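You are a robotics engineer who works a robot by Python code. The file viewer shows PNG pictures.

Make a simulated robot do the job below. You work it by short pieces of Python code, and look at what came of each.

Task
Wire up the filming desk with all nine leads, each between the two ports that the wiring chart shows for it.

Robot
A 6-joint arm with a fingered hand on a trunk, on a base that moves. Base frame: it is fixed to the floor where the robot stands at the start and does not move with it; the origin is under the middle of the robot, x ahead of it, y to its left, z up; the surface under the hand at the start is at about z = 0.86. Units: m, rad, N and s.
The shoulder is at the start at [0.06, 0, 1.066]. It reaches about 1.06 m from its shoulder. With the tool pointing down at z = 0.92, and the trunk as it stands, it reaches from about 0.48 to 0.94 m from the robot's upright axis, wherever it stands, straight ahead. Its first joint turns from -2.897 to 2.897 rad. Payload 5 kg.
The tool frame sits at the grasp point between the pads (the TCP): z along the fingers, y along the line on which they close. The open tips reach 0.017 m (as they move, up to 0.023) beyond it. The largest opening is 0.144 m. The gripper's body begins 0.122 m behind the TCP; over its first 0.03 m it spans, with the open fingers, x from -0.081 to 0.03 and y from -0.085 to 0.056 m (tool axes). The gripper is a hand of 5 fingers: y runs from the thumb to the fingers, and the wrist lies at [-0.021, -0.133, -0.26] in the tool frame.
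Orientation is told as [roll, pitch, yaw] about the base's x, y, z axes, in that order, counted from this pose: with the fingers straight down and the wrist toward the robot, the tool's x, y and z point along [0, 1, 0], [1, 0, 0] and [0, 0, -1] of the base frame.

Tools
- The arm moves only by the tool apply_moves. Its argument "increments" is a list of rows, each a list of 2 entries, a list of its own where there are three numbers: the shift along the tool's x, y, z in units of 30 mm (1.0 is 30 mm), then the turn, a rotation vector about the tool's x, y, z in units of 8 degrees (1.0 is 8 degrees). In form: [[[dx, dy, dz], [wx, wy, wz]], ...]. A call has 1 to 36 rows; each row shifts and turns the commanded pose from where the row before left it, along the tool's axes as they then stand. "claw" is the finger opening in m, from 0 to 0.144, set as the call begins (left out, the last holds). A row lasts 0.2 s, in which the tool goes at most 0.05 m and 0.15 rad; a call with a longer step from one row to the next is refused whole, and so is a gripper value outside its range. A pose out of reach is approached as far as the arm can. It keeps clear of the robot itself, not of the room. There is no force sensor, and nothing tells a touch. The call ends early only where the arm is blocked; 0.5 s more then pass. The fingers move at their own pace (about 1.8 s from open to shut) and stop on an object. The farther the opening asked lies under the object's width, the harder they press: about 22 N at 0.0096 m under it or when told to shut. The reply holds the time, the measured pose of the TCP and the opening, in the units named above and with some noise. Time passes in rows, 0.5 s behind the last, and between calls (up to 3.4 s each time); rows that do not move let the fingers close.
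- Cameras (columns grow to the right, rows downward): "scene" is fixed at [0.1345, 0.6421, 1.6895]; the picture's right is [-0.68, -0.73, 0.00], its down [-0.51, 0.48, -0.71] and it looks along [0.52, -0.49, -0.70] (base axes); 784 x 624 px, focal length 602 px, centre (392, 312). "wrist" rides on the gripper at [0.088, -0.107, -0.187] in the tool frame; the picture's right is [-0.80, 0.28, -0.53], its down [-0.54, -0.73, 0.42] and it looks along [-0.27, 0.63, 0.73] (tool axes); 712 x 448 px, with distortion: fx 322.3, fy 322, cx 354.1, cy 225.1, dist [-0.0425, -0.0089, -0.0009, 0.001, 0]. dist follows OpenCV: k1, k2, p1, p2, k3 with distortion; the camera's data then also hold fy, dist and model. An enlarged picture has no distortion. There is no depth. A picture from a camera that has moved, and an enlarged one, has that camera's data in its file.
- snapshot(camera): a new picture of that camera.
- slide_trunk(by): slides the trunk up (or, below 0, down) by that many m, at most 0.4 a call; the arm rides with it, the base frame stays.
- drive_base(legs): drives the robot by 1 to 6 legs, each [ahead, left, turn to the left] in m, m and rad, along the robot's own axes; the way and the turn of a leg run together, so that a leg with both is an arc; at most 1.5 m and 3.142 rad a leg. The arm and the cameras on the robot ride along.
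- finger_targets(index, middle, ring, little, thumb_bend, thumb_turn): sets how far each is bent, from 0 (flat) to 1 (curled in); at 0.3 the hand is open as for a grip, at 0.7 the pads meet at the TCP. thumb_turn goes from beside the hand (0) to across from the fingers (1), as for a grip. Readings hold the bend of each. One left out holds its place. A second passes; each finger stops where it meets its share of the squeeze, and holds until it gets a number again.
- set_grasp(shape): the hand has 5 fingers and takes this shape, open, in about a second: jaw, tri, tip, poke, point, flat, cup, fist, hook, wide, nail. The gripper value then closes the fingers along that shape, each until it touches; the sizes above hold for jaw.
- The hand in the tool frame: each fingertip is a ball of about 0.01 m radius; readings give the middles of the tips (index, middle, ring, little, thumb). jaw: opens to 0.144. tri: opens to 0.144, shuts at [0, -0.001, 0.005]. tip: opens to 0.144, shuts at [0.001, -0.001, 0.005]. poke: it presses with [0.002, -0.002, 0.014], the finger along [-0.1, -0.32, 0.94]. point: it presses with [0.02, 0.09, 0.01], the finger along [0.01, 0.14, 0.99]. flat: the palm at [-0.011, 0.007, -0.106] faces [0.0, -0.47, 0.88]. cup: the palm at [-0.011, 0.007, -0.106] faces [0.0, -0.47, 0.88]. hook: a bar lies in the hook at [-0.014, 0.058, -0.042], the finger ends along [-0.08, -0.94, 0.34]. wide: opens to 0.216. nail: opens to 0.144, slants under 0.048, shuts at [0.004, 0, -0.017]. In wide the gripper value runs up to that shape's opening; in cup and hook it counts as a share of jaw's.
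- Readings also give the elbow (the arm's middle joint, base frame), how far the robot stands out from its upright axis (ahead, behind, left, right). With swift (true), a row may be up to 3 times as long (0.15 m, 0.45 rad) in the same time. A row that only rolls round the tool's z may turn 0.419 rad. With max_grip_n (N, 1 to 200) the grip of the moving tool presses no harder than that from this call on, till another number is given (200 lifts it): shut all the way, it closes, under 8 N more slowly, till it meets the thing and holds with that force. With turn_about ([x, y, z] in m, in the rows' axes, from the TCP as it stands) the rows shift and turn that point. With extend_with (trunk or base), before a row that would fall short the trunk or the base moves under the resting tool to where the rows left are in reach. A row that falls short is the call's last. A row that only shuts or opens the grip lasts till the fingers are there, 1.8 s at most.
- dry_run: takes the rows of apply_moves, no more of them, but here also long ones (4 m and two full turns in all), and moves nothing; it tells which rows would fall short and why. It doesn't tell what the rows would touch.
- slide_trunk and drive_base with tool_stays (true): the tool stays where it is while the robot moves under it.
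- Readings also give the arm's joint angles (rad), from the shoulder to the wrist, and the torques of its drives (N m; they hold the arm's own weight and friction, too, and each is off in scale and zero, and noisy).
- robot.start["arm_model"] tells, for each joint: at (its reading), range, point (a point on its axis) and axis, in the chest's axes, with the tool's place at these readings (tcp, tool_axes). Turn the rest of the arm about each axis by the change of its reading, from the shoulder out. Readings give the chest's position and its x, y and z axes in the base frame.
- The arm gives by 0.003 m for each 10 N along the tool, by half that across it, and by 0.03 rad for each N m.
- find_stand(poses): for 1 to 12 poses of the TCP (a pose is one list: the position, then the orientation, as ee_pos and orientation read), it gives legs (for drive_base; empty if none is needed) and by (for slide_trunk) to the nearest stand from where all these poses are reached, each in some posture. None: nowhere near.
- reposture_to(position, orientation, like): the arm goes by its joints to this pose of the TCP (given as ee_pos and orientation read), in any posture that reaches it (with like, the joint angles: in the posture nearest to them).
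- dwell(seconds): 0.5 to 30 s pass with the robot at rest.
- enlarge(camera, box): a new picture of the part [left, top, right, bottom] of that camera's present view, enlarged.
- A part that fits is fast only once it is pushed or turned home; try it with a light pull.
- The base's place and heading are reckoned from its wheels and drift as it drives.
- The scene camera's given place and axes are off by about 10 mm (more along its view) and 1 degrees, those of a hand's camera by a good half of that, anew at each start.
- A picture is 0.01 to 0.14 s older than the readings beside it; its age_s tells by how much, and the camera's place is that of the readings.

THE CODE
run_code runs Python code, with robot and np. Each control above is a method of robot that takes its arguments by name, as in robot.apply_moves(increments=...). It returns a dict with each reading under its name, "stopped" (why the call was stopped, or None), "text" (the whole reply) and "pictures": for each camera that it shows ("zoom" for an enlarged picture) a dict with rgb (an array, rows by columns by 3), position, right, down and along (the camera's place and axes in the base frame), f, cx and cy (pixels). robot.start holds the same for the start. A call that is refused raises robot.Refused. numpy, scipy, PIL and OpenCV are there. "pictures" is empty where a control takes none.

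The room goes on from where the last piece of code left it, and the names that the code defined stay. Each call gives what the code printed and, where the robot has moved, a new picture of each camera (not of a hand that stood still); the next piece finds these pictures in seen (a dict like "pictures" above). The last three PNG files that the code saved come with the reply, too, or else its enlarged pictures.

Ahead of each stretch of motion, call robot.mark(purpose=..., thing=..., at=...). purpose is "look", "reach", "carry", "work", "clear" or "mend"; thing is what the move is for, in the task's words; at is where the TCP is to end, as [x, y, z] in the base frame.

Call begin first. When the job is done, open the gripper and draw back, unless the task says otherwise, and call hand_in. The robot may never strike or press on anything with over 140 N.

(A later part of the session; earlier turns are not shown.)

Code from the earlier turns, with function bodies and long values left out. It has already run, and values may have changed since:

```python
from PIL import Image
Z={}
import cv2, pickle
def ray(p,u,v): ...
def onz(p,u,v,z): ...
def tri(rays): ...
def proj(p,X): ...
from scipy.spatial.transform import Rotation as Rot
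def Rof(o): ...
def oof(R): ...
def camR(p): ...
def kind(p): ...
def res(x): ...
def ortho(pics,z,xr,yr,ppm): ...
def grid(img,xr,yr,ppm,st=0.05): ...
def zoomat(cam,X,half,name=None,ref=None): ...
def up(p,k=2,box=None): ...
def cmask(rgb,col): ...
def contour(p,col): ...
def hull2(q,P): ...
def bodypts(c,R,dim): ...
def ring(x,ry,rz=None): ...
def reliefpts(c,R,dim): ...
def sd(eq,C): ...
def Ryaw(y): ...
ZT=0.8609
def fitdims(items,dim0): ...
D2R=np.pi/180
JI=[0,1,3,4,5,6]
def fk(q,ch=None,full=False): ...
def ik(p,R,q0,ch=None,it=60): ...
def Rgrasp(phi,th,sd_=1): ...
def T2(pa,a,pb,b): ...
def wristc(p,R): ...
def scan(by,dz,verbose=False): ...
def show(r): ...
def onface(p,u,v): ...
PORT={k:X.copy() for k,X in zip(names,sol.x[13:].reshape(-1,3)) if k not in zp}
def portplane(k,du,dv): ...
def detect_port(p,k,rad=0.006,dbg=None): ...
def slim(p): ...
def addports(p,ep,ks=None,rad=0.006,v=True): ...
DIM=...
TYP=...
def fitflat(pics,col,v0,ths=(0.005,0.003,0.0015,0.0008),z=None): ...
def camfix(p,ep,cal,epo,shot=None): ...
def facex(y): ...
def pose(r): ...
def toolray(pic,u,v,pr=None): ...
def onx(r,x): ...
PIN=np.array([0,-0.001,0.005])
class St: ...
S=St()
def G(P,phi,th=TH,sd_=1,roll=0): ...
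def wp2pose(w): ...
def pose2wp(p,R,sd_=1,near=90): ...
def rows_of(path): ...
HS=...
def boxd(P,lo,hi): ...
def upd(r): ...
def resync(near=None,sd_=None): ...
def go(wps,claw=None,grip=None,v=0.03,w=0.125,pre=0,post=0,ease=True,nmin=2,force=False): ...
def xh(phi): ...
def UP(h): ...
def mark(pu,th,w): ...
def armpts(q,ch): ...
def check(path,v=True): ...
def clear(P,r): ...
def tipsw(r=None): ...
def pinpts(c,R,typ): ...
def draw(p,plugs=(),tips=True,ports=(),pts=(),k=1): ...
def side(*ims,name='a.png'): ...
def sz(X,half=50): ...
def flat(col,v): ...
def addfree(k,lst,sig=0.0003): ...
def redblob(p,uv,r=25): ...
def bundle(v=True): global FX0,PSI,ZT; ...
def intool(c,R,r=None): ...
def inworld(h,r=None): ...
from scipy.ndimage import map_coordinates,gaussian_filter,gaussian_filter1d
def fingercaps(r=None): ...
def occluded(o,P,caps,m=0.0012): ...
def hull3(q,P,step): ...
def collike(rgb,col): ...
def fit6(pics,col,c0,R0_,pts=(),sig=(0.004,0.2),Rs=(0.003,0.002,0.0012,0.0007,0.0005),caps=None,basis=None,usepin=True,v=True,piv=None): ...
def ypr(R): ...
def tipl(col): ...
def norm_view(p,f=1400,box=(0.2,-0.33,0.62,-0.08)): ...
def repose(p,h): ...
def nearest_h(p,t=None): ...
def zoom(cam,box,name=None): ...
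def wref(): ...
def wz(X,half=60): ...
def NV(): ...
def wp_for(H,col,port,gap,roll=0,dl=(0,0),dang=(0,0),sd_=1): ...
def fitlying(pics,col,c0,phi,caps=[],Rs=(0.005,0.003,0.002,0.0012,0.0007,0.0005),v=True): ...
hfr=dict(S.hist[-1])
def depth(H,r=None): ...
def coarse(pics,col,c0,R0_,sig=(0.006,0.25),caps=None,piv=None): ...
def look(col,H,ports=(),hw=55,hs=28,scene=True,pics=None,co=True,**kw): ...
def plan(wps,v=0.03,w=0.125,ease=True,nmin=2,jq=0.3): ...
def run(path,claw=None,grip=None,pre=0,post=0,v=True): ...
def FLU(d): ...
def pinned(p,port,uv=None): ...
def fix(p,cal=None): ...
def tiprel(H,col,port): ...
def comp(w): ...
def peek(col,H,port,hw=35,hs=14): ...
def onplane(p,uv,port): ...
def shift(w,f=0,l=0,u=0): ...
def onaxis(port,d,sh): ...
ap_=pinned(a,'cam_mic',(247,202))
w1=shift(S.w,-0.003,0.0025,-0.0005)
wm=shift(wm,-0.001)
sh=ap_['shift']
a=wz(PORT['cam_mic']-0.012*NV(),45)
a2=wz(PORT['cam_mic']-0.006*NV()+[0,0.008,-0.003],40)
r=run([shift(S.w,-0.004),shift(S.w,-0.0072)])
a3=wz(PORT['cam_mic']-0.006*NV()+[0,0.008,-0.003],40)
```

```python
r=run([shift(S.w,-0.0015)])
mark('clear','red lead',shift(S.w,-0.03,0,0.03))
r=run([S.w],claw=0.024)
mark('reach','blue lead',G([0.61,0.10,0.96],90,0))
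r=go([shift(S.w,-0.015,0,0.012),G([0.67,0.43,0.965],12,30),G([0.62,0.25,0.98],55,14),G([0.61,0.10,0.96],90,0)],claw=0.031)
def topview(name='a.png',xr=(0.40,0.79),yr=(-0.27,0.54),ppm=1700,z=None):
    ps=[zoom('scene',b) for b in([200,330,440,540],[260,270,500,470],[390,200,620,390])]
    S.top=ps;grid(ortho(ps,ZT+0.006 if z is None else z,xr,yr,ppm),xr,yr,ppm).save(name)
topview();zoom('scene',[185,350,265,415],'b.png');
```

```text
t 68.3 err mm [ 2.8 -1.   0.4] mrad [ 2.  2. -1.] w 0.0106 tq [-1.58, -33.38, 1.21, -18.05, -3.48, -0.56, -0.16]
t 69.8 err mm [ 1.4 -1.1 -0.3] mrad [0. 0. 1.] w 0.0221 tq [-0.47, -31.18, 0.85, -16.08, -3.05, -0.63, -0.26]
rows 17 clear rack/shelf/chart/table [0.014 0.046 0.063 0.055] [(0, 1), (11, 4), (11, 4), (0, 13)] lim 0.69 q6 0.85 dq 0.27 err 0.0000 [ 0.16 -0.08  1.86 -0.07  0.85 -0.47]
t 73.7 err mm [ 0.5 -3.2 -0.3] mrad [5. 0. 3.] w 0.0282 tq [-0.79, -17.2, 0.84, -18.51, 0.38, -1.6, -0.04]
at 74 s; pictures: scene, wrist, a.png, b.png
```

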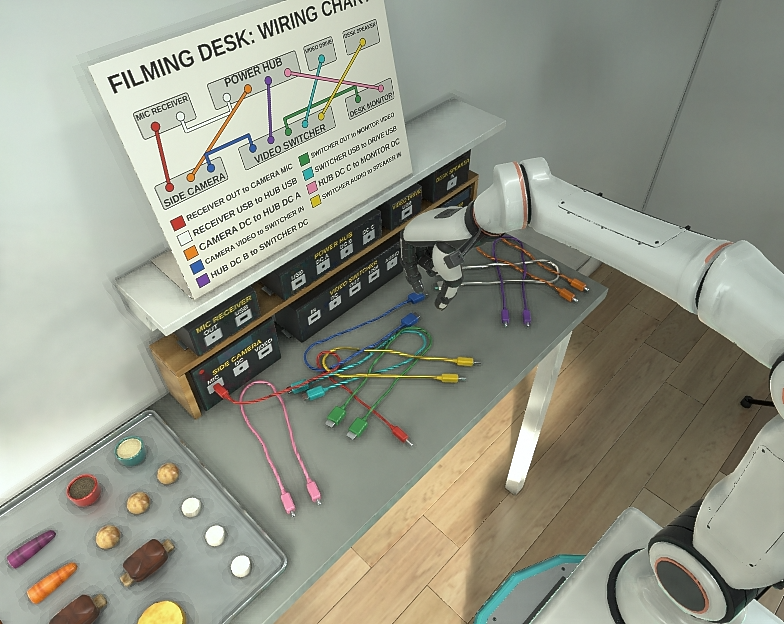

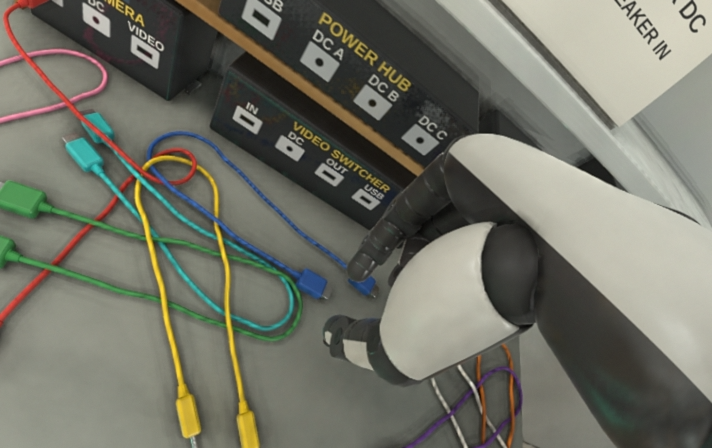

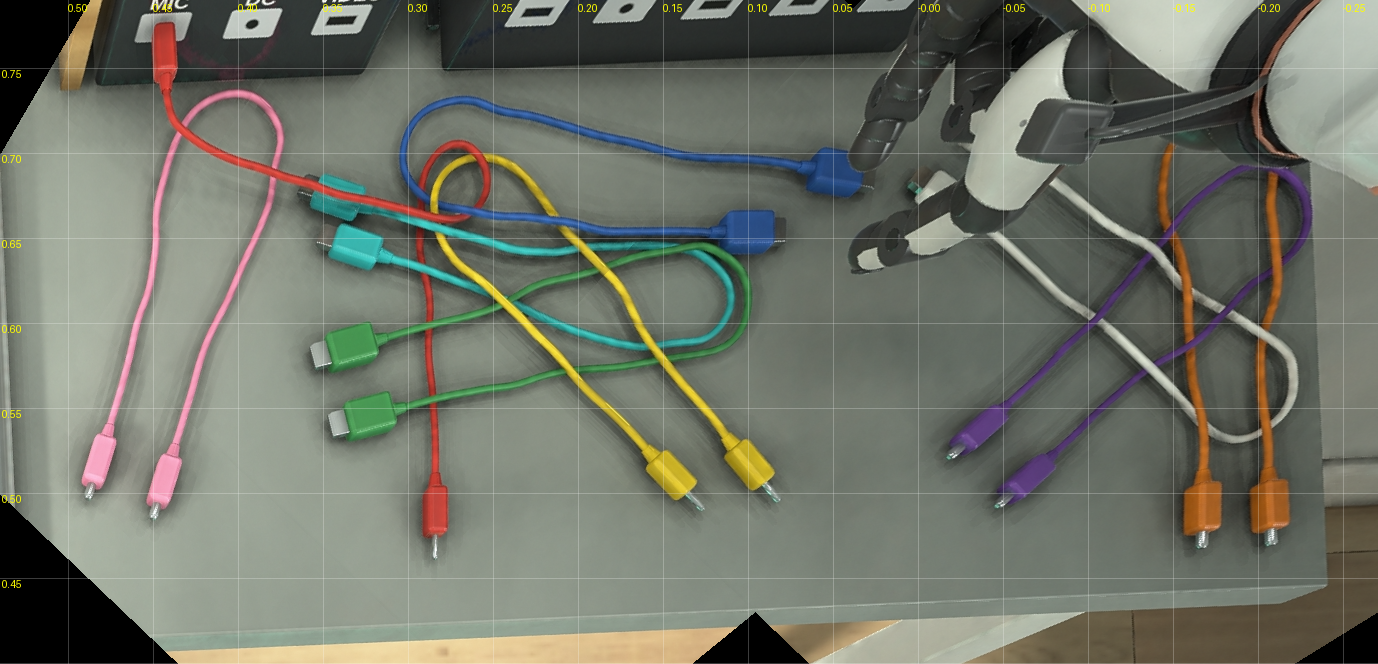

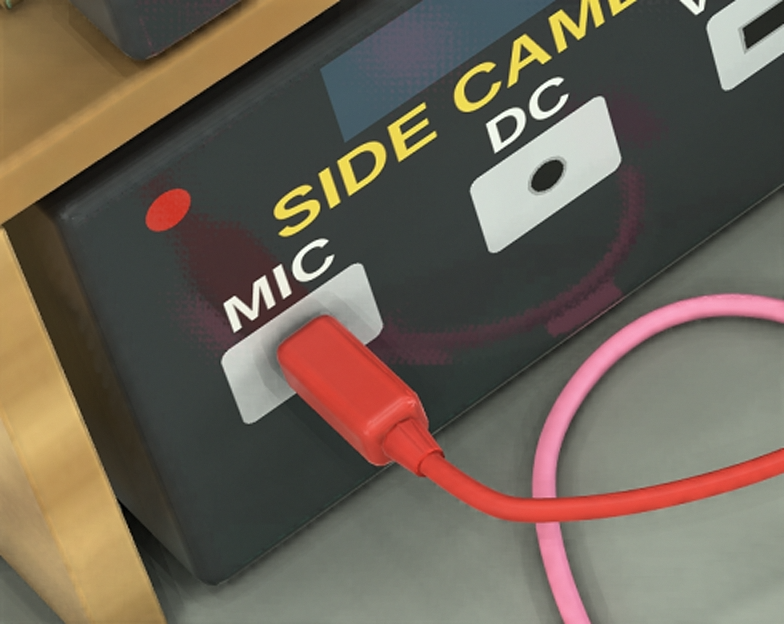

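```python
E=[]
for y in(0.42,0.25,0.1,-0.05,-0.18):
    X=np.array([0.424+(0.2-y)*0.042,y,ZT]);p=sz(X,30);q=fix(p)
    xs=np.arange(-0.012,0.012,0.0001);prof=0
    for dy in np.linspace(-0.01,0.01,21):
        uv=proj(q,X+np.c_[xs-dy*0.042,np.full_like(xs,dy),0*xs])-0.5;prof=prof+np.array([map_coordinates(p['rgb'][...,j].astype(float),[uv[1],uv[0]],order=1) for j in range(3)])/21
    g=np.linalg.norm(gaussian_filter1d(prof,2,axis=1,order=1),axis=0);pk=[i for i in range(3,len(g)-3) if g[i]==g[max(0,i-8):i+9].max() and g[i]>0.35]
    print(y,[(round(X[0]+xs[i],4),round(g[i],1)) for i in pk]);E.append(p['rgb'])
Z['loop']=sz([0.68,0.27,0.87],40)
side(E[1],Z['loop']['rgb'])
def ikchk(w,q0=None):
    q=np.array(q0 if q0 is not None else S.last['joint angles'])
    for a in np.linspace(S.w,w,25): q,e=ik(*wp2pose(a),q,np.array(S.last['chest position']))
    return q[JI].round(2),round(e,3)
for y in(0.3,0.15,0.0,-0.15):
    print(y,'-88',ikchk(G([0.43,y,0.868],-88,42,1,22)),'-110',ikchk(G([0.48,y,0.874],-110,10)),'+92',ikchk(G([0.43,y,0.868],92,42,1,-22)))
```

```text
0.42 [(np.float64(0.4098), np.float64(14.7)), (np.float64(0.4161), np.float64(0.4)), (np.float64(0.419), np.float64(2.1)), (np.float64(0.4203), np.float64(2.9))]
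0.25 [(np.float64(0.417), np.float64(18.9)), (np.float64(0.4253), np.float64(2.5)), (np.float64(0.4275), np.float64(5.6))]
0.1 [(np.float64(0.4167), np.float64(0.6)), (np.float64(0.4207), np.float64(0.4)), (np.float64(0.4219), np.float64(0.4)), (np.float64(0.4235), np.float64(14.7)), (np.float64(0.4328), np.float64(5.0)), (np.float64(0.4339), np.float64(6.1))]
-0.05 [(np.float64(0.4233), np.float64(0.4)), (np.float64(0.43), np.float64(11.0)), (np.float64(0.4392), np.float64(5.8)), (np.float64(0.4403), np.float64(5.9))]
-0.18 [(np.float64(0.4355), np.float64(18.1)), (np.float64(0.4435), np.float64(0.7)), (np.float64(0.4459), np.float64(5.9))]
0.3 -88 (array([-0.7 ,  0.35,  1.68, -0.99,  2.19,  3.44]), np.float64(0.0)) -110 (array([-0.29,  0.45,  1.43, -0.65,  2.4 ,  2.93]), np.float64(0.0)) +92 (array([ 0.24, -0.49,  2.83,  1.56,  0.99, -1.87]), np.float64(0.0))
0.15 -88 (array([-0.45,  0.14,  1.96, -1.02,  1.99,  3.36]), np.float64(0.0)) -110 (array([-0.04,  0.38,  1.53, -0.83,  2.43,  2.66]), np.float64(0.0)) +92 (array([ 0.82, -0.2 ,  2.62,  1.01,  1.48, -2.09]), np.float64(0.0))
0.0 -88 (array([-0.12,  0.03,  2.09, -1.09,  1.8 ,  3.21]), np.float64(0.0)) -110 (array([ 0.22,  0.42,  1.47, -1.03,  2.47,  2.36]), np.float64(0.0)) +92 (array([ 1.08,  0.13,  2.26,  0.72,  1.71, -2.2 ]), np.float64(0.0))
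-0.15 -88 (array([ 0.24,  0.05,  2.06, -1.14,  1.57,  3.06]), np.float64(0.0)) -110 (array([ 0.46,  0.57,  1.25, -1.25,  2.56,  2.04]), np.float64(0.0)) +92 (array([ 1.21,  0.44,  1.81,  0.53,  1.9 , -2.2 ]), np.float64(0.0))
at 74 s; pictures: a.png
```

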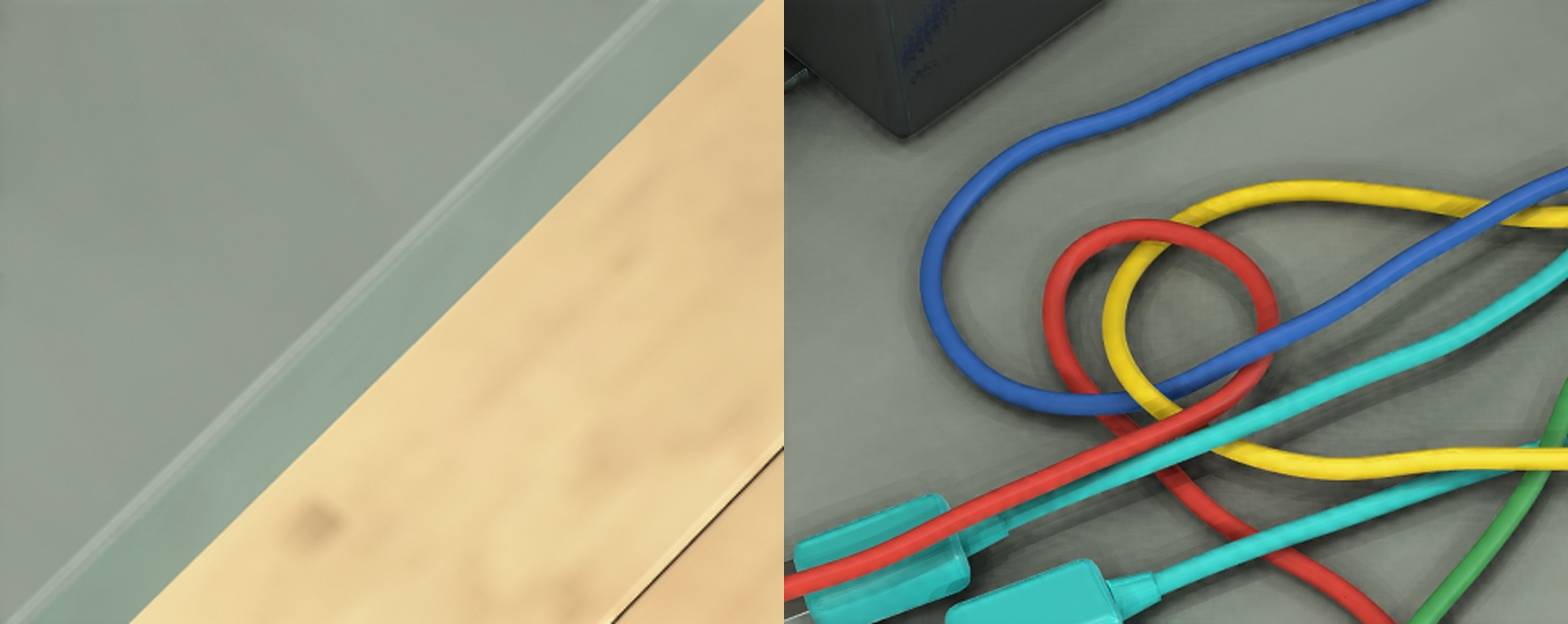

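```python
def edgex(y): return 0.4260+(0.25-y)*0.0427
def find(col,xy,phi,wrist=False,free=False,caps=None,show=True,z=None):
    c=np.r_[xy,ZT+DIM[TYP[col]][2]/2 if z is None else z];R=Ryaw(phi*D2R);pics=[sz(c,26)]+([wz(c,60)] if wrist else [])
    sig=(0.006,0.006,0.003,0.25,0.15,0.3) if free else (0.006,0.006,0.0002,0.01,0.01,0.3)
    c,R=coarse(pics,col,c,R,sig=sig,caps=caps);c,R=fit6(pics,col,c,R,sig=np.array(sig)*0.6,caps=caps,Rs=(0.0015,0.001,0.0007,0.0005),v=False)
    print(col,c,ypr(R),'d %.3f'%(facex(c[1])-c[0]))
    S.ims=[cv2.resize(i,None,fx=330/i.shape[0],fy=330/i.shape[0],interpolation=cv2.INTER_AREA) for i in [draw(p,[(col,c,R)],tips=False) for p in pics]]
    if show: side(*S.ims)
    return c,R
B1=find('blue',(0.689,0.05),-100,wrist=True);i1=S.ims
B2=find('blue',(0.654,0.10),-88,wrist=True);side(*i1,*S.ims)
def rebase(g=0.7):
    "pull the tracked command toward the reading (free air only)"
    p,R=pose(S.last);S.p=S.p+g*(p-S.p);S.R=Rot.from_rotvec(g*Rot.from_matrix(R@S.R.T).as_rotvec()).as_matrix()@S.R;S.w=pose2wp(S.p,S.R,S.w[5],S.w[3])
rebase();print(S.w)
ph=ypr(B1[1])[0]+180;gp=np.r_[B1[0][:2],ZT+0.012]
check(plan([G(gp+[-0.012,0.008,0.035],ph+2,0),G(gp+UP(0.012),ph,0),G(gp,ph,0)]))
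```

```text
blue [0.6883 0.0487 0.8672] [-99.5  -0.   -0. ] d 0.070
blue [0.6532 0.1012 0.8673] [-89.5   0.1  -0.1] d 0.103
[ 0.6103  0.0978  0.9598 90.1203  0.2005  1.      0.0001]
rows 7 clear rack/shelf/chart/table [0.005 0.052 0.071 0.023] [(5, 3), (1, 4), (4, 8), (6, 2)] lim 0.74 q6 0.63 dq 0.07 err 0.0000 [ 0.19  0.2   1.76 -0.13  0.63 -0.21]
at 74 s; pictures: a.png
```

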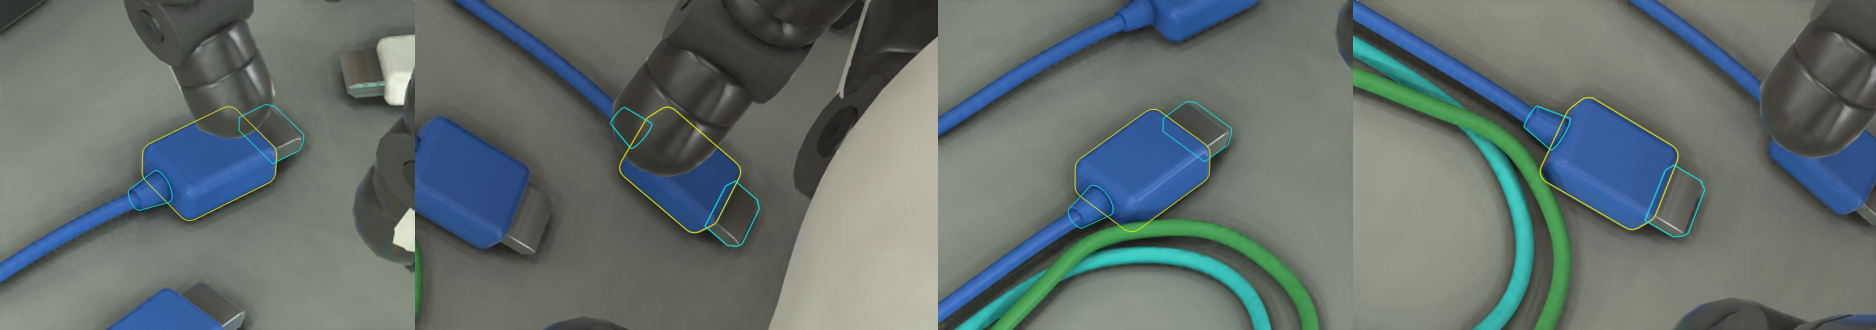

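```python
for n_,uv,x in(('idxDIP',(281,368),0.0125),('idxPIP',(251,244),0.0165),('idxMCP outer',(221,15),0.012),('idx outer',(216,240),0.0165),('thIP',(479,370),0.014),('thMP',(553,221),0.014),('midDIP',(394,244),-0.002),('midPIP outer',(218,178),-0.025),('thbase',(622,120),0.005)):
    print(n_,onx(toolray(Z['fr'],*uv,pose(hfr)),x))
```

```text
idxDIP [ 0.0125  0.0246 -0.0124]
idxPIP [ 0.0165  0.0361 -0.0473]
idxMCP outer [ 0.012   0.0533 -0.1083]
idx outer [ 0.0165  0.0461 -0.0465]
thIP [ 0.014  -0.0311 -0.0234]
thMP [ 0.014  -0.0461 -0.0689]
midDIP [-0.002   0.0007 -0.0485]
midPIP outer [-0.025   0.0601 -0.05  ]
thbase [ 0.005  -0.0596 -0.0974]
at 74 s; pictures: none, as the robot has not moved
```

```python
HS[2]=((0.002,0.028,-0.013),.0135);HS[3]=((0.005,0.039,-0.047),.015);HS[4]=((0.01,0.038,-0.10),.017);HS[10]=((-0.014,0.003,-0.045),.014);HS[9]=((-0.015,0.045,-0.043),.014)
HP=np.array([h[0] for h in HS]);HR=np.array([h[1] for h in HS])
def err(): p,R=pose(S.last);return p-S.p
def down(w,v=0.008,press=0.0004):
    "final descent, corrected by the tracking error seen at the hover"
    w=np.array(w,float);w[:3]-=err();w[2]-=press
    t0=np.array(S.last['joint torques']);r=go([w],v=v);print('  pinch height %.1f mm, d torque'%(1000*((pose(r)[0]+pose(r)[1]@PIN)[2]-ZT)),(np.array(r['joint torques'])-t0).round(1));return r
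def close(g):
    r=run([S.w],claw=0.0,grip=g);F=np.array(r['fingertips']);print('  tips apart %.1f'%(1000*np.linalg.norm(F[0]-F[4])),'heights',(1000*(tipsw()[[0,4],2]-ZT)).round(1));return r
mark('reach','blue lead',G(gp,ph,0))
go([G(gp+[-0.012,0.008,0.035],ph+2,0),G(gp+UP(0.014),ph,0)])
down(G(gp,ph,0));close(4)
pz=S.w[2]
mark('carry','blue lead',G([0.585,0.045,pz],148,0))
r=go([G([0.675,0.045,pz+0.010],ph+8,0),G([0.62,0.035,pz+0.012],120,0),G([0.585,0.045,pz+0.002],148,0)])
F=np.array(r['fingertips']);print(F[0]-F[4])
H=(np.array([0,-0.001,0.011]),np.array([[-1,0,0],[0,1,0],[0,0,-1.]]));H=look('blue',H)
```

```text
rows 6 clear rack/shelf/chart/table [0.011 0.044 0.066 0.031] [(5, 4), (1, 4), (1, 4), (5, 2)] lim 0.74 q6 0.67 dq 0.06 err 0.0000 [ 0.19  0.19  1.73 -0.14  0.67 -0.22]
t 75.4 err mm [ 0.4 -1.5  0.2] mrad [ 2. -0. -2.] w 0.0282 tq [-0.8, -22.81, 0.67, -18.88, 0.03, -1.87, -0.09]
rows 4 clear rack/shelf/chart/table [0.011 0.057 0.075 0.016] [(0, 4), (0, 8), (0, 8), (3, 2)] lim 0.81 q6 0.63 dq 0.02 err 0.0000 [ 0.19  0.19  1.76 -0.13  0.63 -0.2 ]
t 76.5 err mm [-0.4  0.2  0. ] mrad [-0. -2. -1.] w 0.0283 tq [0.5, -21.83, 0.67, -17.84, 0.03, -1.52, -0.23]
  pinch height 11.5 mm, d torque [ 1.3  1.   0.   1.   0.   0.4 -0.1]
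t 77.2 err mm [ 0.3 -0.4  1.9] mrad [-2. -5. -3.] w 0.0101 tq [-0.68, -20.6, 1.07, -16.73, -0.14, -0.98, -0.2]
  tips apart 38.8 heights [11.4 13.8]
rows 12 clear rack/shelf/chart/table [0.016 0.065 0.084 0.018] [(0, 9), (0, 8), (0, 8), (11, 2)] lim 0.78 q6 0.65 dq 0.27 err 0.0000 [ 0.44  0.25  1.68  0.28  1.44 -2.12]
t 80.0 err mm [-0.7  0.1  0.3] mrad [ 2. -7. -1.] w 0.0137 tq [-0.52, -21.1, 1.2, -16.85, 1.96, 1.25, -0.08]
[0.     0.0367 0.0021]
fit d [ 0.1 -0.1 -0.2] [-0.4  3.1 -0.6] +- [0.2 0.1 0.2] [1.8 0.6 0.5] n [69, 64, 58] rms 0.11
plug [0.584  0.0457 0.8682] [-33.7   2.8   0.8] in tool [ 0.0006 -0.0007  0.0118] tip moved in hand [ 0.6 -0.3  2.1]
tips in plug frame (mm) [[-2.0, 17.4, 5.5], [-1.1, -19.3, 8.0]]
at 80 s; pictures: scene, wrist, a.png
```

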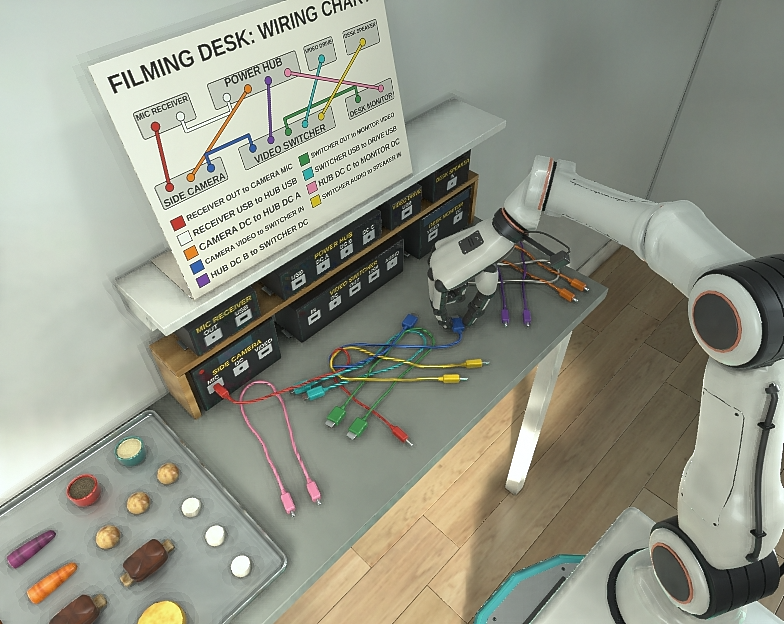

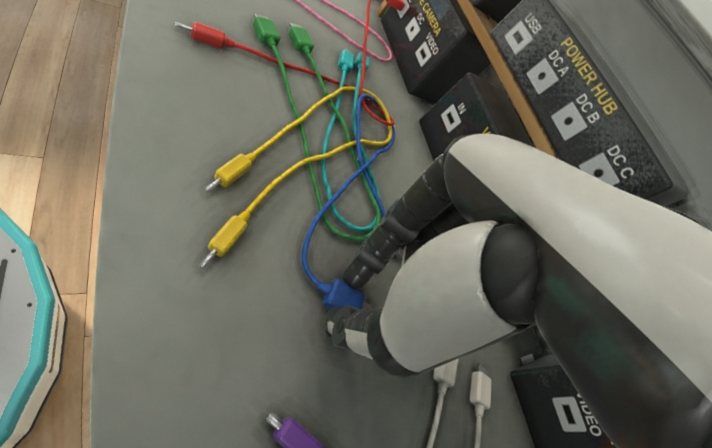

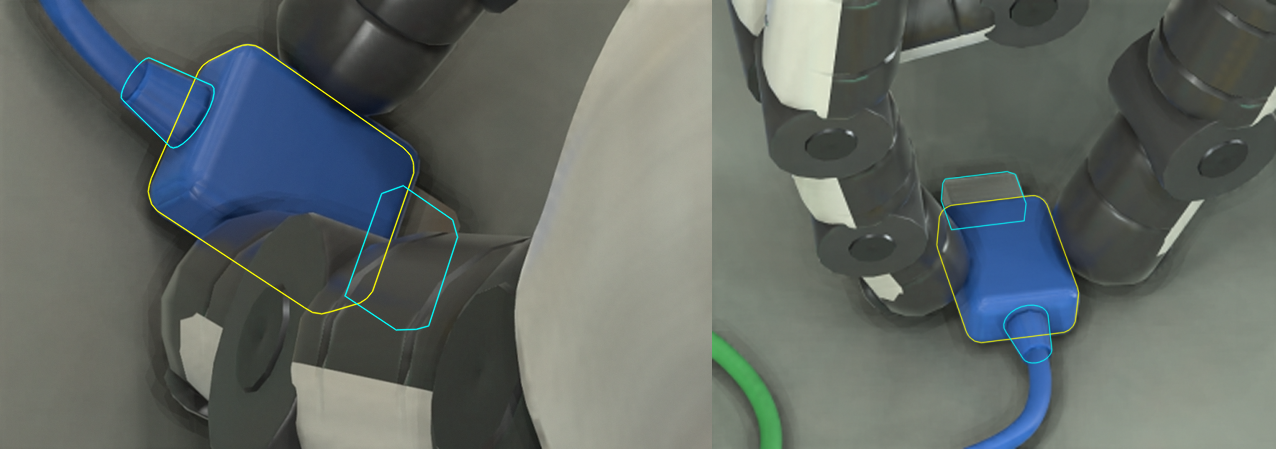

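```python
r=run([shift(S.w,0,0,-0.0012)])
mark('reach','blue lead',G([0.653,0.092,0.873],90,0))
r=run([S.w],claw=0.031)
r=go([G([0.587,0.047,0.895],146,0),G([0.63,0.07,0.905],110,0),G([0.653,0.086,0.892],90,0)])
Z['b2']=sz([0.62,0.08,0.87],60);side(Z['b2']['rgb'])
```

```text
t 80.8 err mm [-0.2  0.1  1. ] mrad [ 1. -3. -4.] w 0.0138 tq [0.36, -21.93, 0.54, -16.09, 2.04, 0.82, -0.22]
t 82.3 err mm [ 1.7  0.2 -1. ] mrad [ 1. -3. -4.] w 0.036 tq [0.06, -21.87, 0.86, -16.46, 2.19, 1.08, -0.17]
rows 11 clear rack/shelf/chart/table [0.043 0.076 0.092 0.03 ] [(10, 9), (6, 17), (6, 17), (0, 2)] lim 0.72 q6 0.68 dq 0.24 err 0.0000 [ 0.17  0.08  1.85  0.02  0.68 -0.47]
t 85.2 err mm [ 0.3  0.7 -0.6] mrad [ 2. -2. -3.] w 0.0319 tq [-0.2, -20.98, 1.04, -18.05, 0.26, -1.66, -0.15]
at 85 s; pictures: scene, wrist, a.png
```

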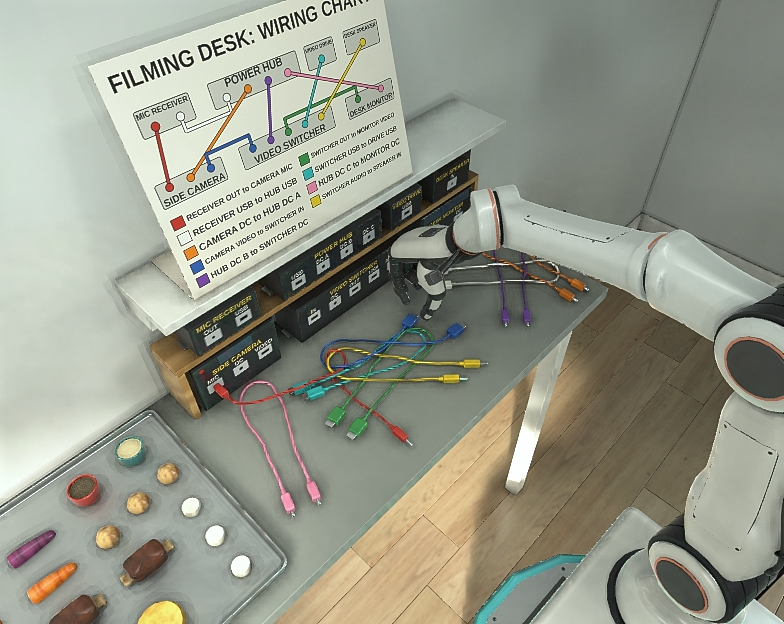

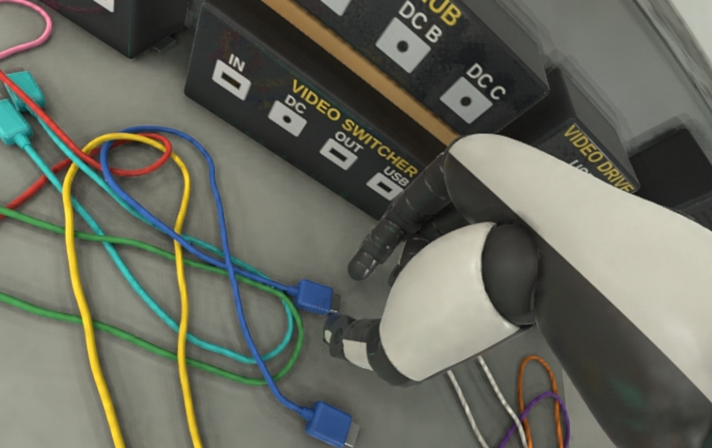

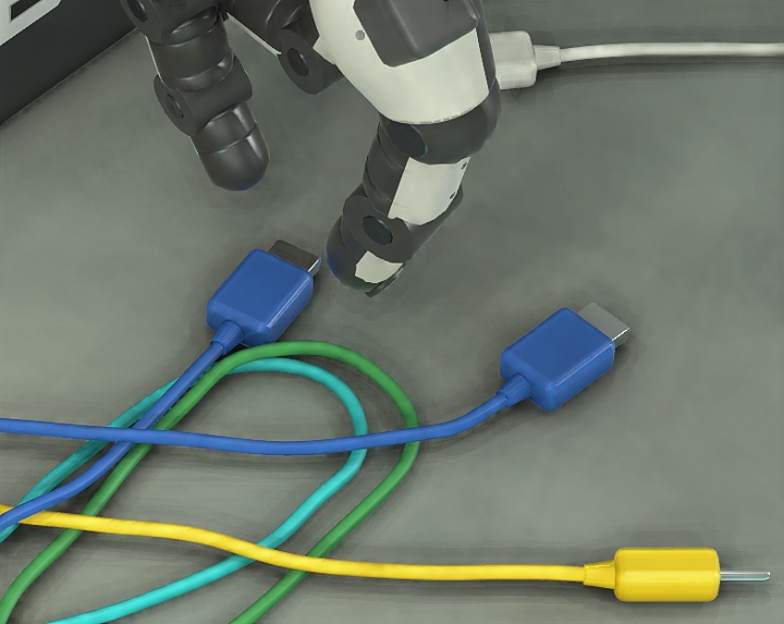

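```python
B1=find('blue',onz(fix(Z['b2']),558,358,ZT+0.006)[:2],-88,wrist=True,free=True);i1=S.ims
B2=find('blue',onz(fix(Z['b2']),260,297,ZT+0.006)[:2],-80,wrist=True,free=True);side(*i1,*S.ims)
for ph_,th in((-88,40),(-80,40),(-80,45),(-72,40)):
    g=B1[0]+UP(0.012);print(ph_,th,end=' ');check(plan([G([0.57,0.05,0.92],10,25),G(g+[-0.015,0,0.025],ph_+10,th),G(g,ph_,th)]))
```

```text
blue [0.5778 0.0596 0.8665] [-91.3  -1.1  -0.6] d 0.180
blue [0.6509 0.1046 0.8692] [-77.   -0.1  -9.6] d 0.105
-88 40 rows 28 clear rack/shelf/chart/table [-0.009 -0.01   0.001  0.016] [(27, 48), (26, 30), (25, 32), (27, 13)] lim 0.19 q6 0.64 dq 0.21 err 0.0000 [-0.16  0.67  1.24 -1.63  2.68  2.36]
-80 40 rows 27 clear rack/shelf/chart/table [ 0.019 -0.007  0.013  0.016] [(26, 49), (25, 33), (25, 33), (26, 13)] lim 0.39 q6 0.64 dq 0.21 err 0.0000 [-0.19  0.6   1.36 -1.52  2.47  2.45]
-80 45 rows 27 clear rack/shelf/chart/table [0.022 0.008 0.03  0.008] [(26, 48), (25, 32), (25, 32), (26, 13)] lim 0.38 q6 0.65 dq 0.21 err 0.0000 [-0.22  0.61  1.37 -1.58  2.48  2.51]
-72 40 rows 26 clear rack/shelf/chart/table [0.049 0.013 0.03  0.016] [(0, 9), (25, 34), (25, 34), (25, 13)] lim 0.39 q6 0.64 dq 0.21 err 0.0000 [-0.22  0.52  1.48 -1.46  2.3   2.51]
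at 85 s; pictures: a.png
```

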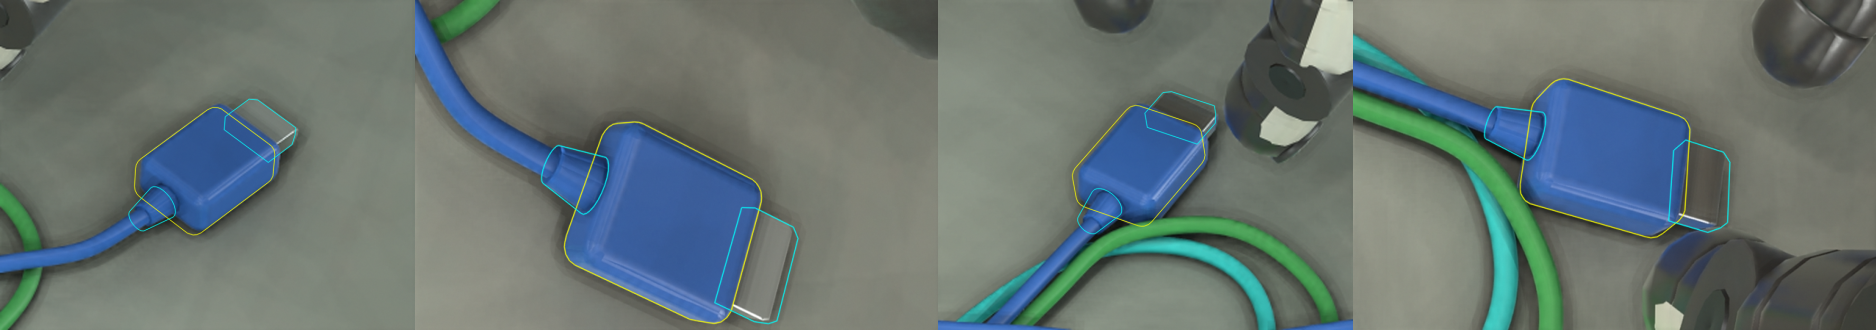

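```python
ph=ypr(B2[1])[0]+180;gp=np.r_[B2[0][:2],ZT+0.012]+0.005*xh(ph-180)
mark('reach','blue lead',G(gp,ph,0))
go([G(gp+UP(0.008),ph,0)],v=0.012)
down(G(gp,ph,0));close(4)
pz=S.w[2];tgt=np.r_[B1[0][:2],pz+0.0125]+0.005*xh(-65)
mark('carry','blue lead',G(tgt,115,0))
r=go([G([0.645,0.092,pz+0.014],ph+6,0),G(tgt+[0.012,0.004,0.009],135,0),G(tgt+UP(0.005),128,0),G(tgt+UP(0.001),115,0)])
F=np.array(r['fingertips']);print(F[0]-F[4])
H=(np.array([0.005,-0.001,0.011]),np.array([[-1,0,0],[0,1,0],[0,0,-1.]]));c,R=inworld(H);side(wz(c,60)['rgb'],sz(c,26)['rgb'])
```

```text
rows 4 clear rack/shelf/chart/table [0.037 0.076 0.095 0.025] [(3, 16), (3, 17), (3, 17), (3, 2)] lim 0.72 q6 0.68 dq 0.18 err 0.0000 [ 0.2   0.12  1.83  0.24  0.74 -0.9 ]
t 86.2 err mm [-0.1  1.  -0.5] mrad [0. 0. 1.] w 0.0319 tq [0.14, -21.17, 0.7, -18.67, 0.96, -0.97, -0.09]
rows 2 clear rack/shelf/chart/table [0.037 0.078 0.097 0.017] [(1, 16), (0, 17), (0, 17), (1, 2)] lim 0.72 q6 0.72 dq 0.01 err 0.0000 [ 0.21  0.13  1.84  0.26  0.72 -0.91]
t 86.9 err mm [-1.1  1.3  1. ] mrad [1. 0. 0.] w 0.0319 tq [0.26, -21.48, 0.59, -17.76, 0.97, -1.06, -0.16]
  pinch height 13.2 mm, d torque [ 0.1 -0.3 -0.1  0.9  0.  -0.1 -0.1]
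t 88.4 err mm [-1.1  1.2  1.4] mrad [ 3.  2. -1.] w 0.0166 tq [-0.58, -20.42, 0.58, -18.04, 0.8, -0.98, -0.05]
  tips apart 38.2 heights [11.9 14.2]
rows 10 clear rack/shelf/chart/table [0.04  0.072 0.09  0.026] [(0, 16), (1, 17), (1, 17), (0, 2)] lim 0.63 q6 0.78 dq 0.20 err 0.0000 [ 0.39  0.02  1.94  0.39  0.96 -1.44]
t 90.9 err mm [-0.2 -1.2  0.7] mrad [ 6. -2. -2.] w 0.0 tq [-0.88, -18.48, 1.11, -17.96, 1.66, -0.11, -0.19]
[0.0039 0.0158 0.0001]
at 92 s; pictures: scene, wrist, a.png
```

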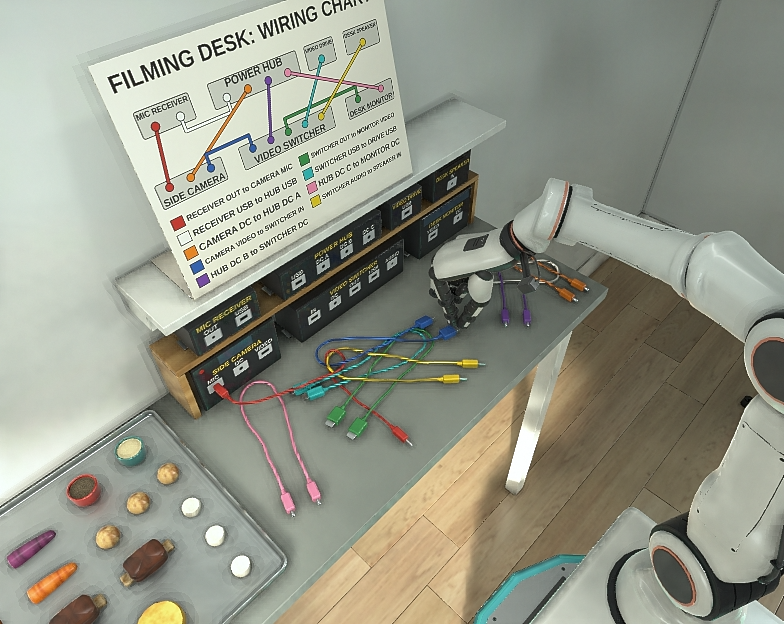

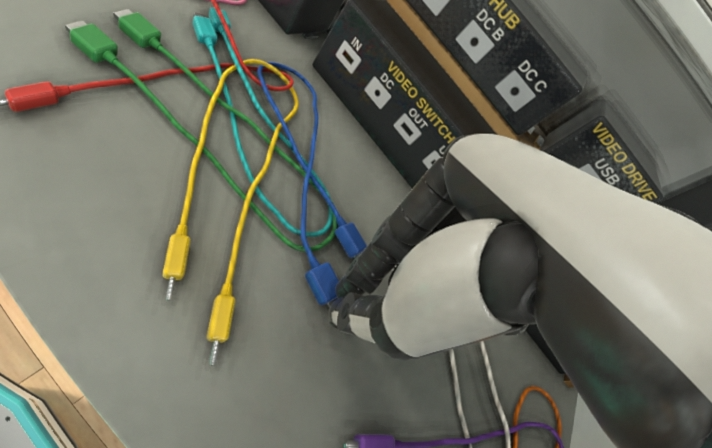

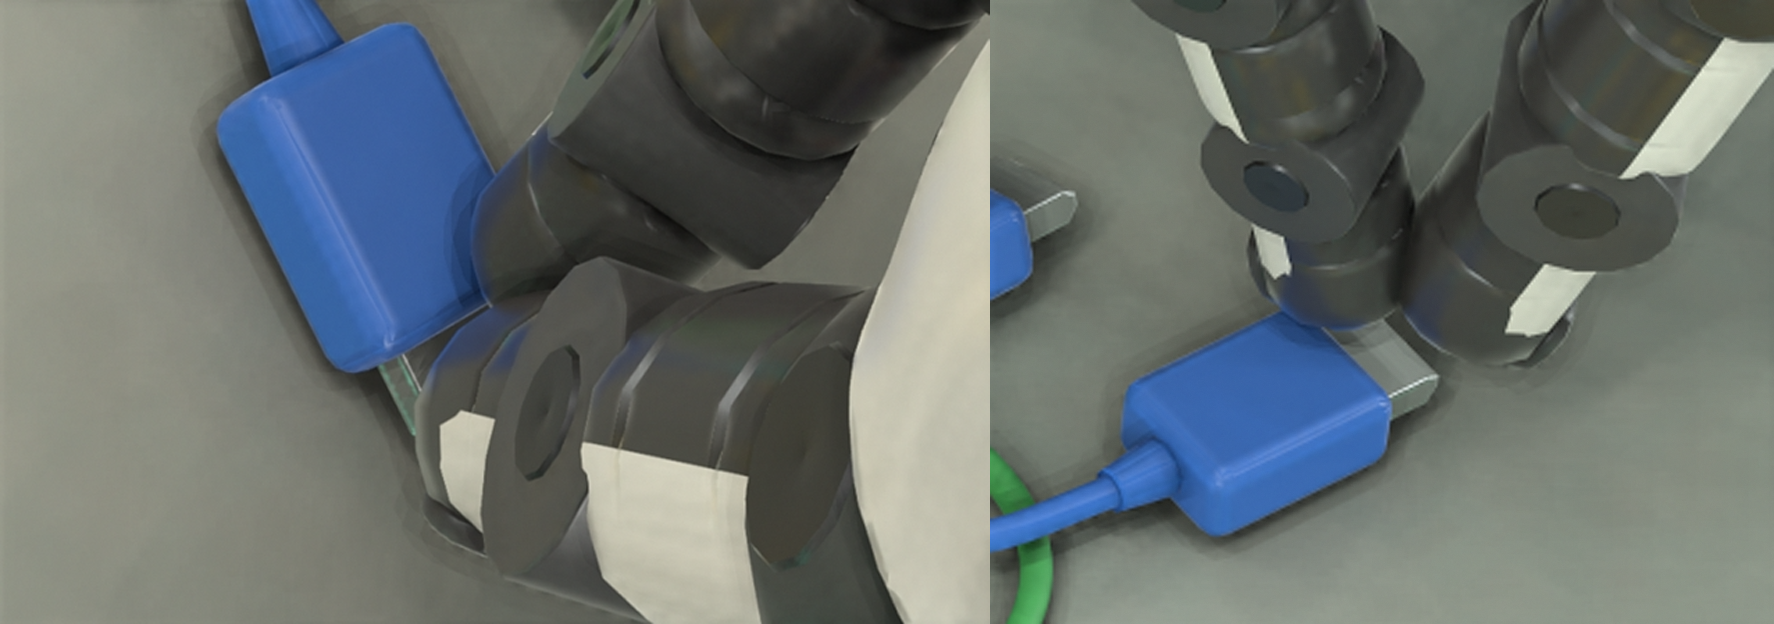

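```python
def setpin(P):
    global PIN
    PIN=np.array(P,float);S.w=pose2wp(S.p,S.R,S.w[5],S.w[3])
Z['b3']=sz([0.61,0.08,0.87],45)
B1=find('blue',(0.585,0.07),-100,wrist=False);i1=S.ims
B2=find('blue',(0.637,0.085),-90,wrist=False,free=True);side(*i1,*S.ims,Z['b3']['rgb'][::2,::2])
w_old=S.w.copy();setpin([0.001,-0.019,0.0])
for B in(B1,B2):
    ph=ypr(B[1])[0];g=np.r_[B[0][:2],ZT+0.011]
    for p2 in(ph,ph+360):
        print(p2,end=' ');check(plan([G(S.w[:3]+[-0.005,0,0.025],S.w[3],0,1,5),G(g+[-0.02,0,0.04],(S.w[3]+p2)/2,0,1,18),G(g+UP(0.02),p2,0,1,16),G(g,p2,0,1,16)]))
setpin([0,-0.001,0.005])
```

```text
blue [0.5838 0.072  0.8672] [-101.4    0.    -0. ] d 0.174
blue [0.6327 0.0843 0.8668] [-96.3   3.3 -19.3] d 0.124
-101.4 rows 34 clear rack/shelf/chart/table [ 0.09   0.033  0.043 -0.003] [(33, 52), (33, 67), (33, 67), (33, 2)] lim 0.45 q6 1.03 dq 0.19 err 0.0000 [ 0.11  0.37  1.49 -0.64  2.03  2.56]
258.6 rows 24 clear rack/shelf/chart/table [ 0.082  0.033  0.043 -0.003] [(5, 15), (23, 67), (23, 67), (23, 2)] lim -0.75 q6 1.03 dq 0.16 err 0.0000 [ 0.11  0.37  1.49 -0.64  2.03 -3.73]
-96.3 rows 34 clear rack/shelf/chart/table [ 0.051 -0.01  -0.007 -0.003] [(33, 53), (33, 52), (21, 18), (33, 2)] lim 0.55 q6 1.03 dq 0.20 err 0.0000 [ 0.07  0.5   1.29 -0.72  2.12  2.45]
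263.7 rows 25 clear rack/shelf/chart/table [ 0.051 -0.01  -0.005 -0.003] [(24, 53), (24, 52), (24, 67), (24, 2)] lim -0.86 q6 1.03 dq 0.16 err 0.0000 [ 0.07  0.5   1.29 -0.72  2.12 -3.83]
at 95 s; pictures: a.png
```

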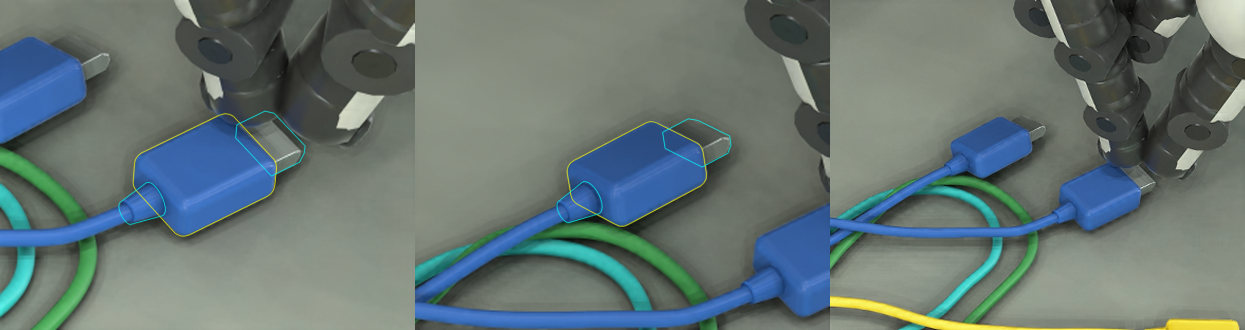

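```python
setpin([0.001,-0.019,0.0])
ph=ypr(B1[1])[0];g=np.r_[B1[0][:2],ZT+0.011]
mark('mend','blue lead',G(g,ph,0,1,16))
r=go([G(S.w[:3]+[-0.003,0,0.02],S.w[3]-5,0,1,2),G(g+[-0.02,0,0.045],10,0,1,18),G(g+UP(0.028),ph,0,1,16)],claw=0.045,w=0.14)
r=robot.finger_targets(index=0.74,thumb_bend=0.5);upd(r);print(r['bend'],r['fingertips'],r['gripper_width'],r['shape'])
side(draw(wz(g+UP(0.02),85)),draw(sz(g+UP(0.035),45)))
```

```text
rows 30 clear rack/shelf/chart/table [0.1   0.038 0.047 0.025] [(18, 18), (18, 18), (18, 18), (29, 2)] lim 0.50 q6 0.90 dq 0.24 err 0.0000 [ 0.11  0.35  1.44 -0.7   2.12  2.5 ]
t 102.5 err mm [ 0.4 -0.  -0.7] mrad [-1. -1.  1.] w 0.0425 tq [-0.2, -23.27, 0.42, -15.39, 0.11, 0.98, -0.18]
[0.63, 0.93, 0.95, 0.96, 0.54, 1.0] [[0.0036, 0.0242, 0.004], [-0.0119, -0.0054, -0.0675], [-0.0349, -0.0099, -0.0792], [-0.0528, -0.0121, -0.0882], [-0.002, -0.0473, 0.0044]] 0.0561 fingers
at 104 s; pictures: scene, wrist, a.png
```

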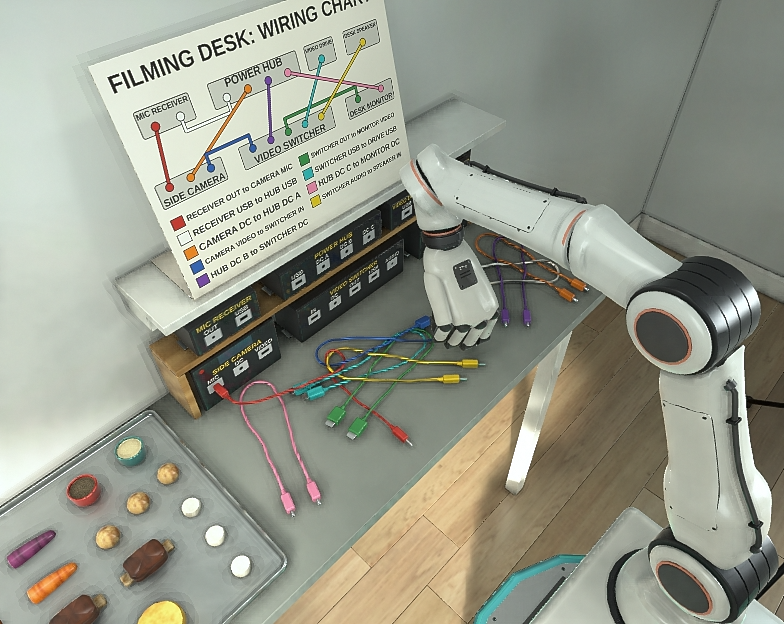

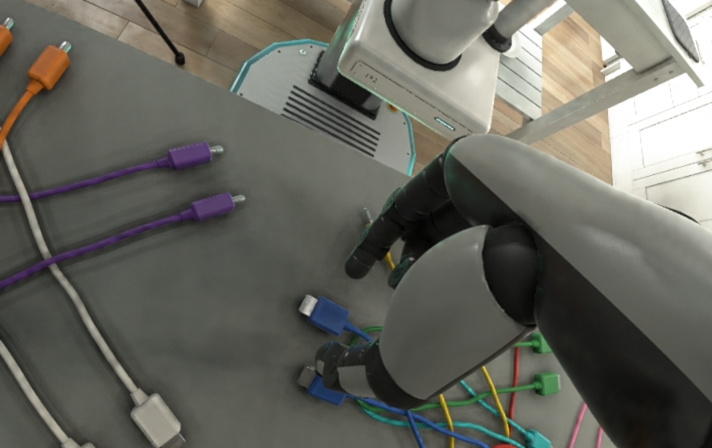

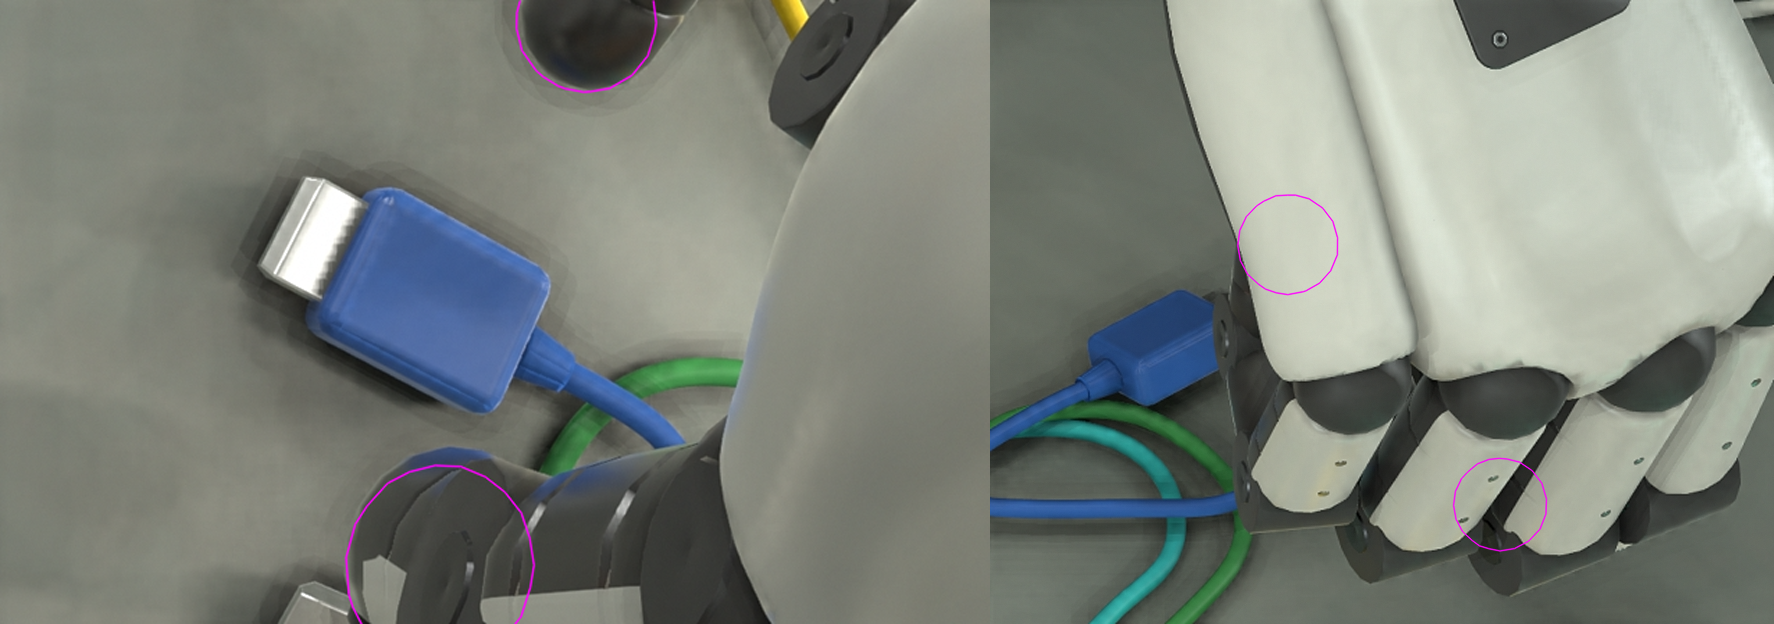

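```python
r=robot.dwell(seconds=0.5);upd(r);print(r['t'],r['bend'],r['fingertips'],r['gripper_width'],r['shape'])
side(draw(wz(g+UP(0.02),85)))
```

```text
104.3 [0.66, 0.93, 0.95, 0.96, 0.54, 1.0] [[0.0063, 0.0204, 0.0043], [-0.0119, -0.0054, -0.0675], [-0.0349, -0.0099, -0.0792], [-0.0528, -0.0121, -0.0882], [-0.002, -0.0473, 0.0044]] 0.0523 fingers
at 104 s; pictures: scene, wrist, a.png
```

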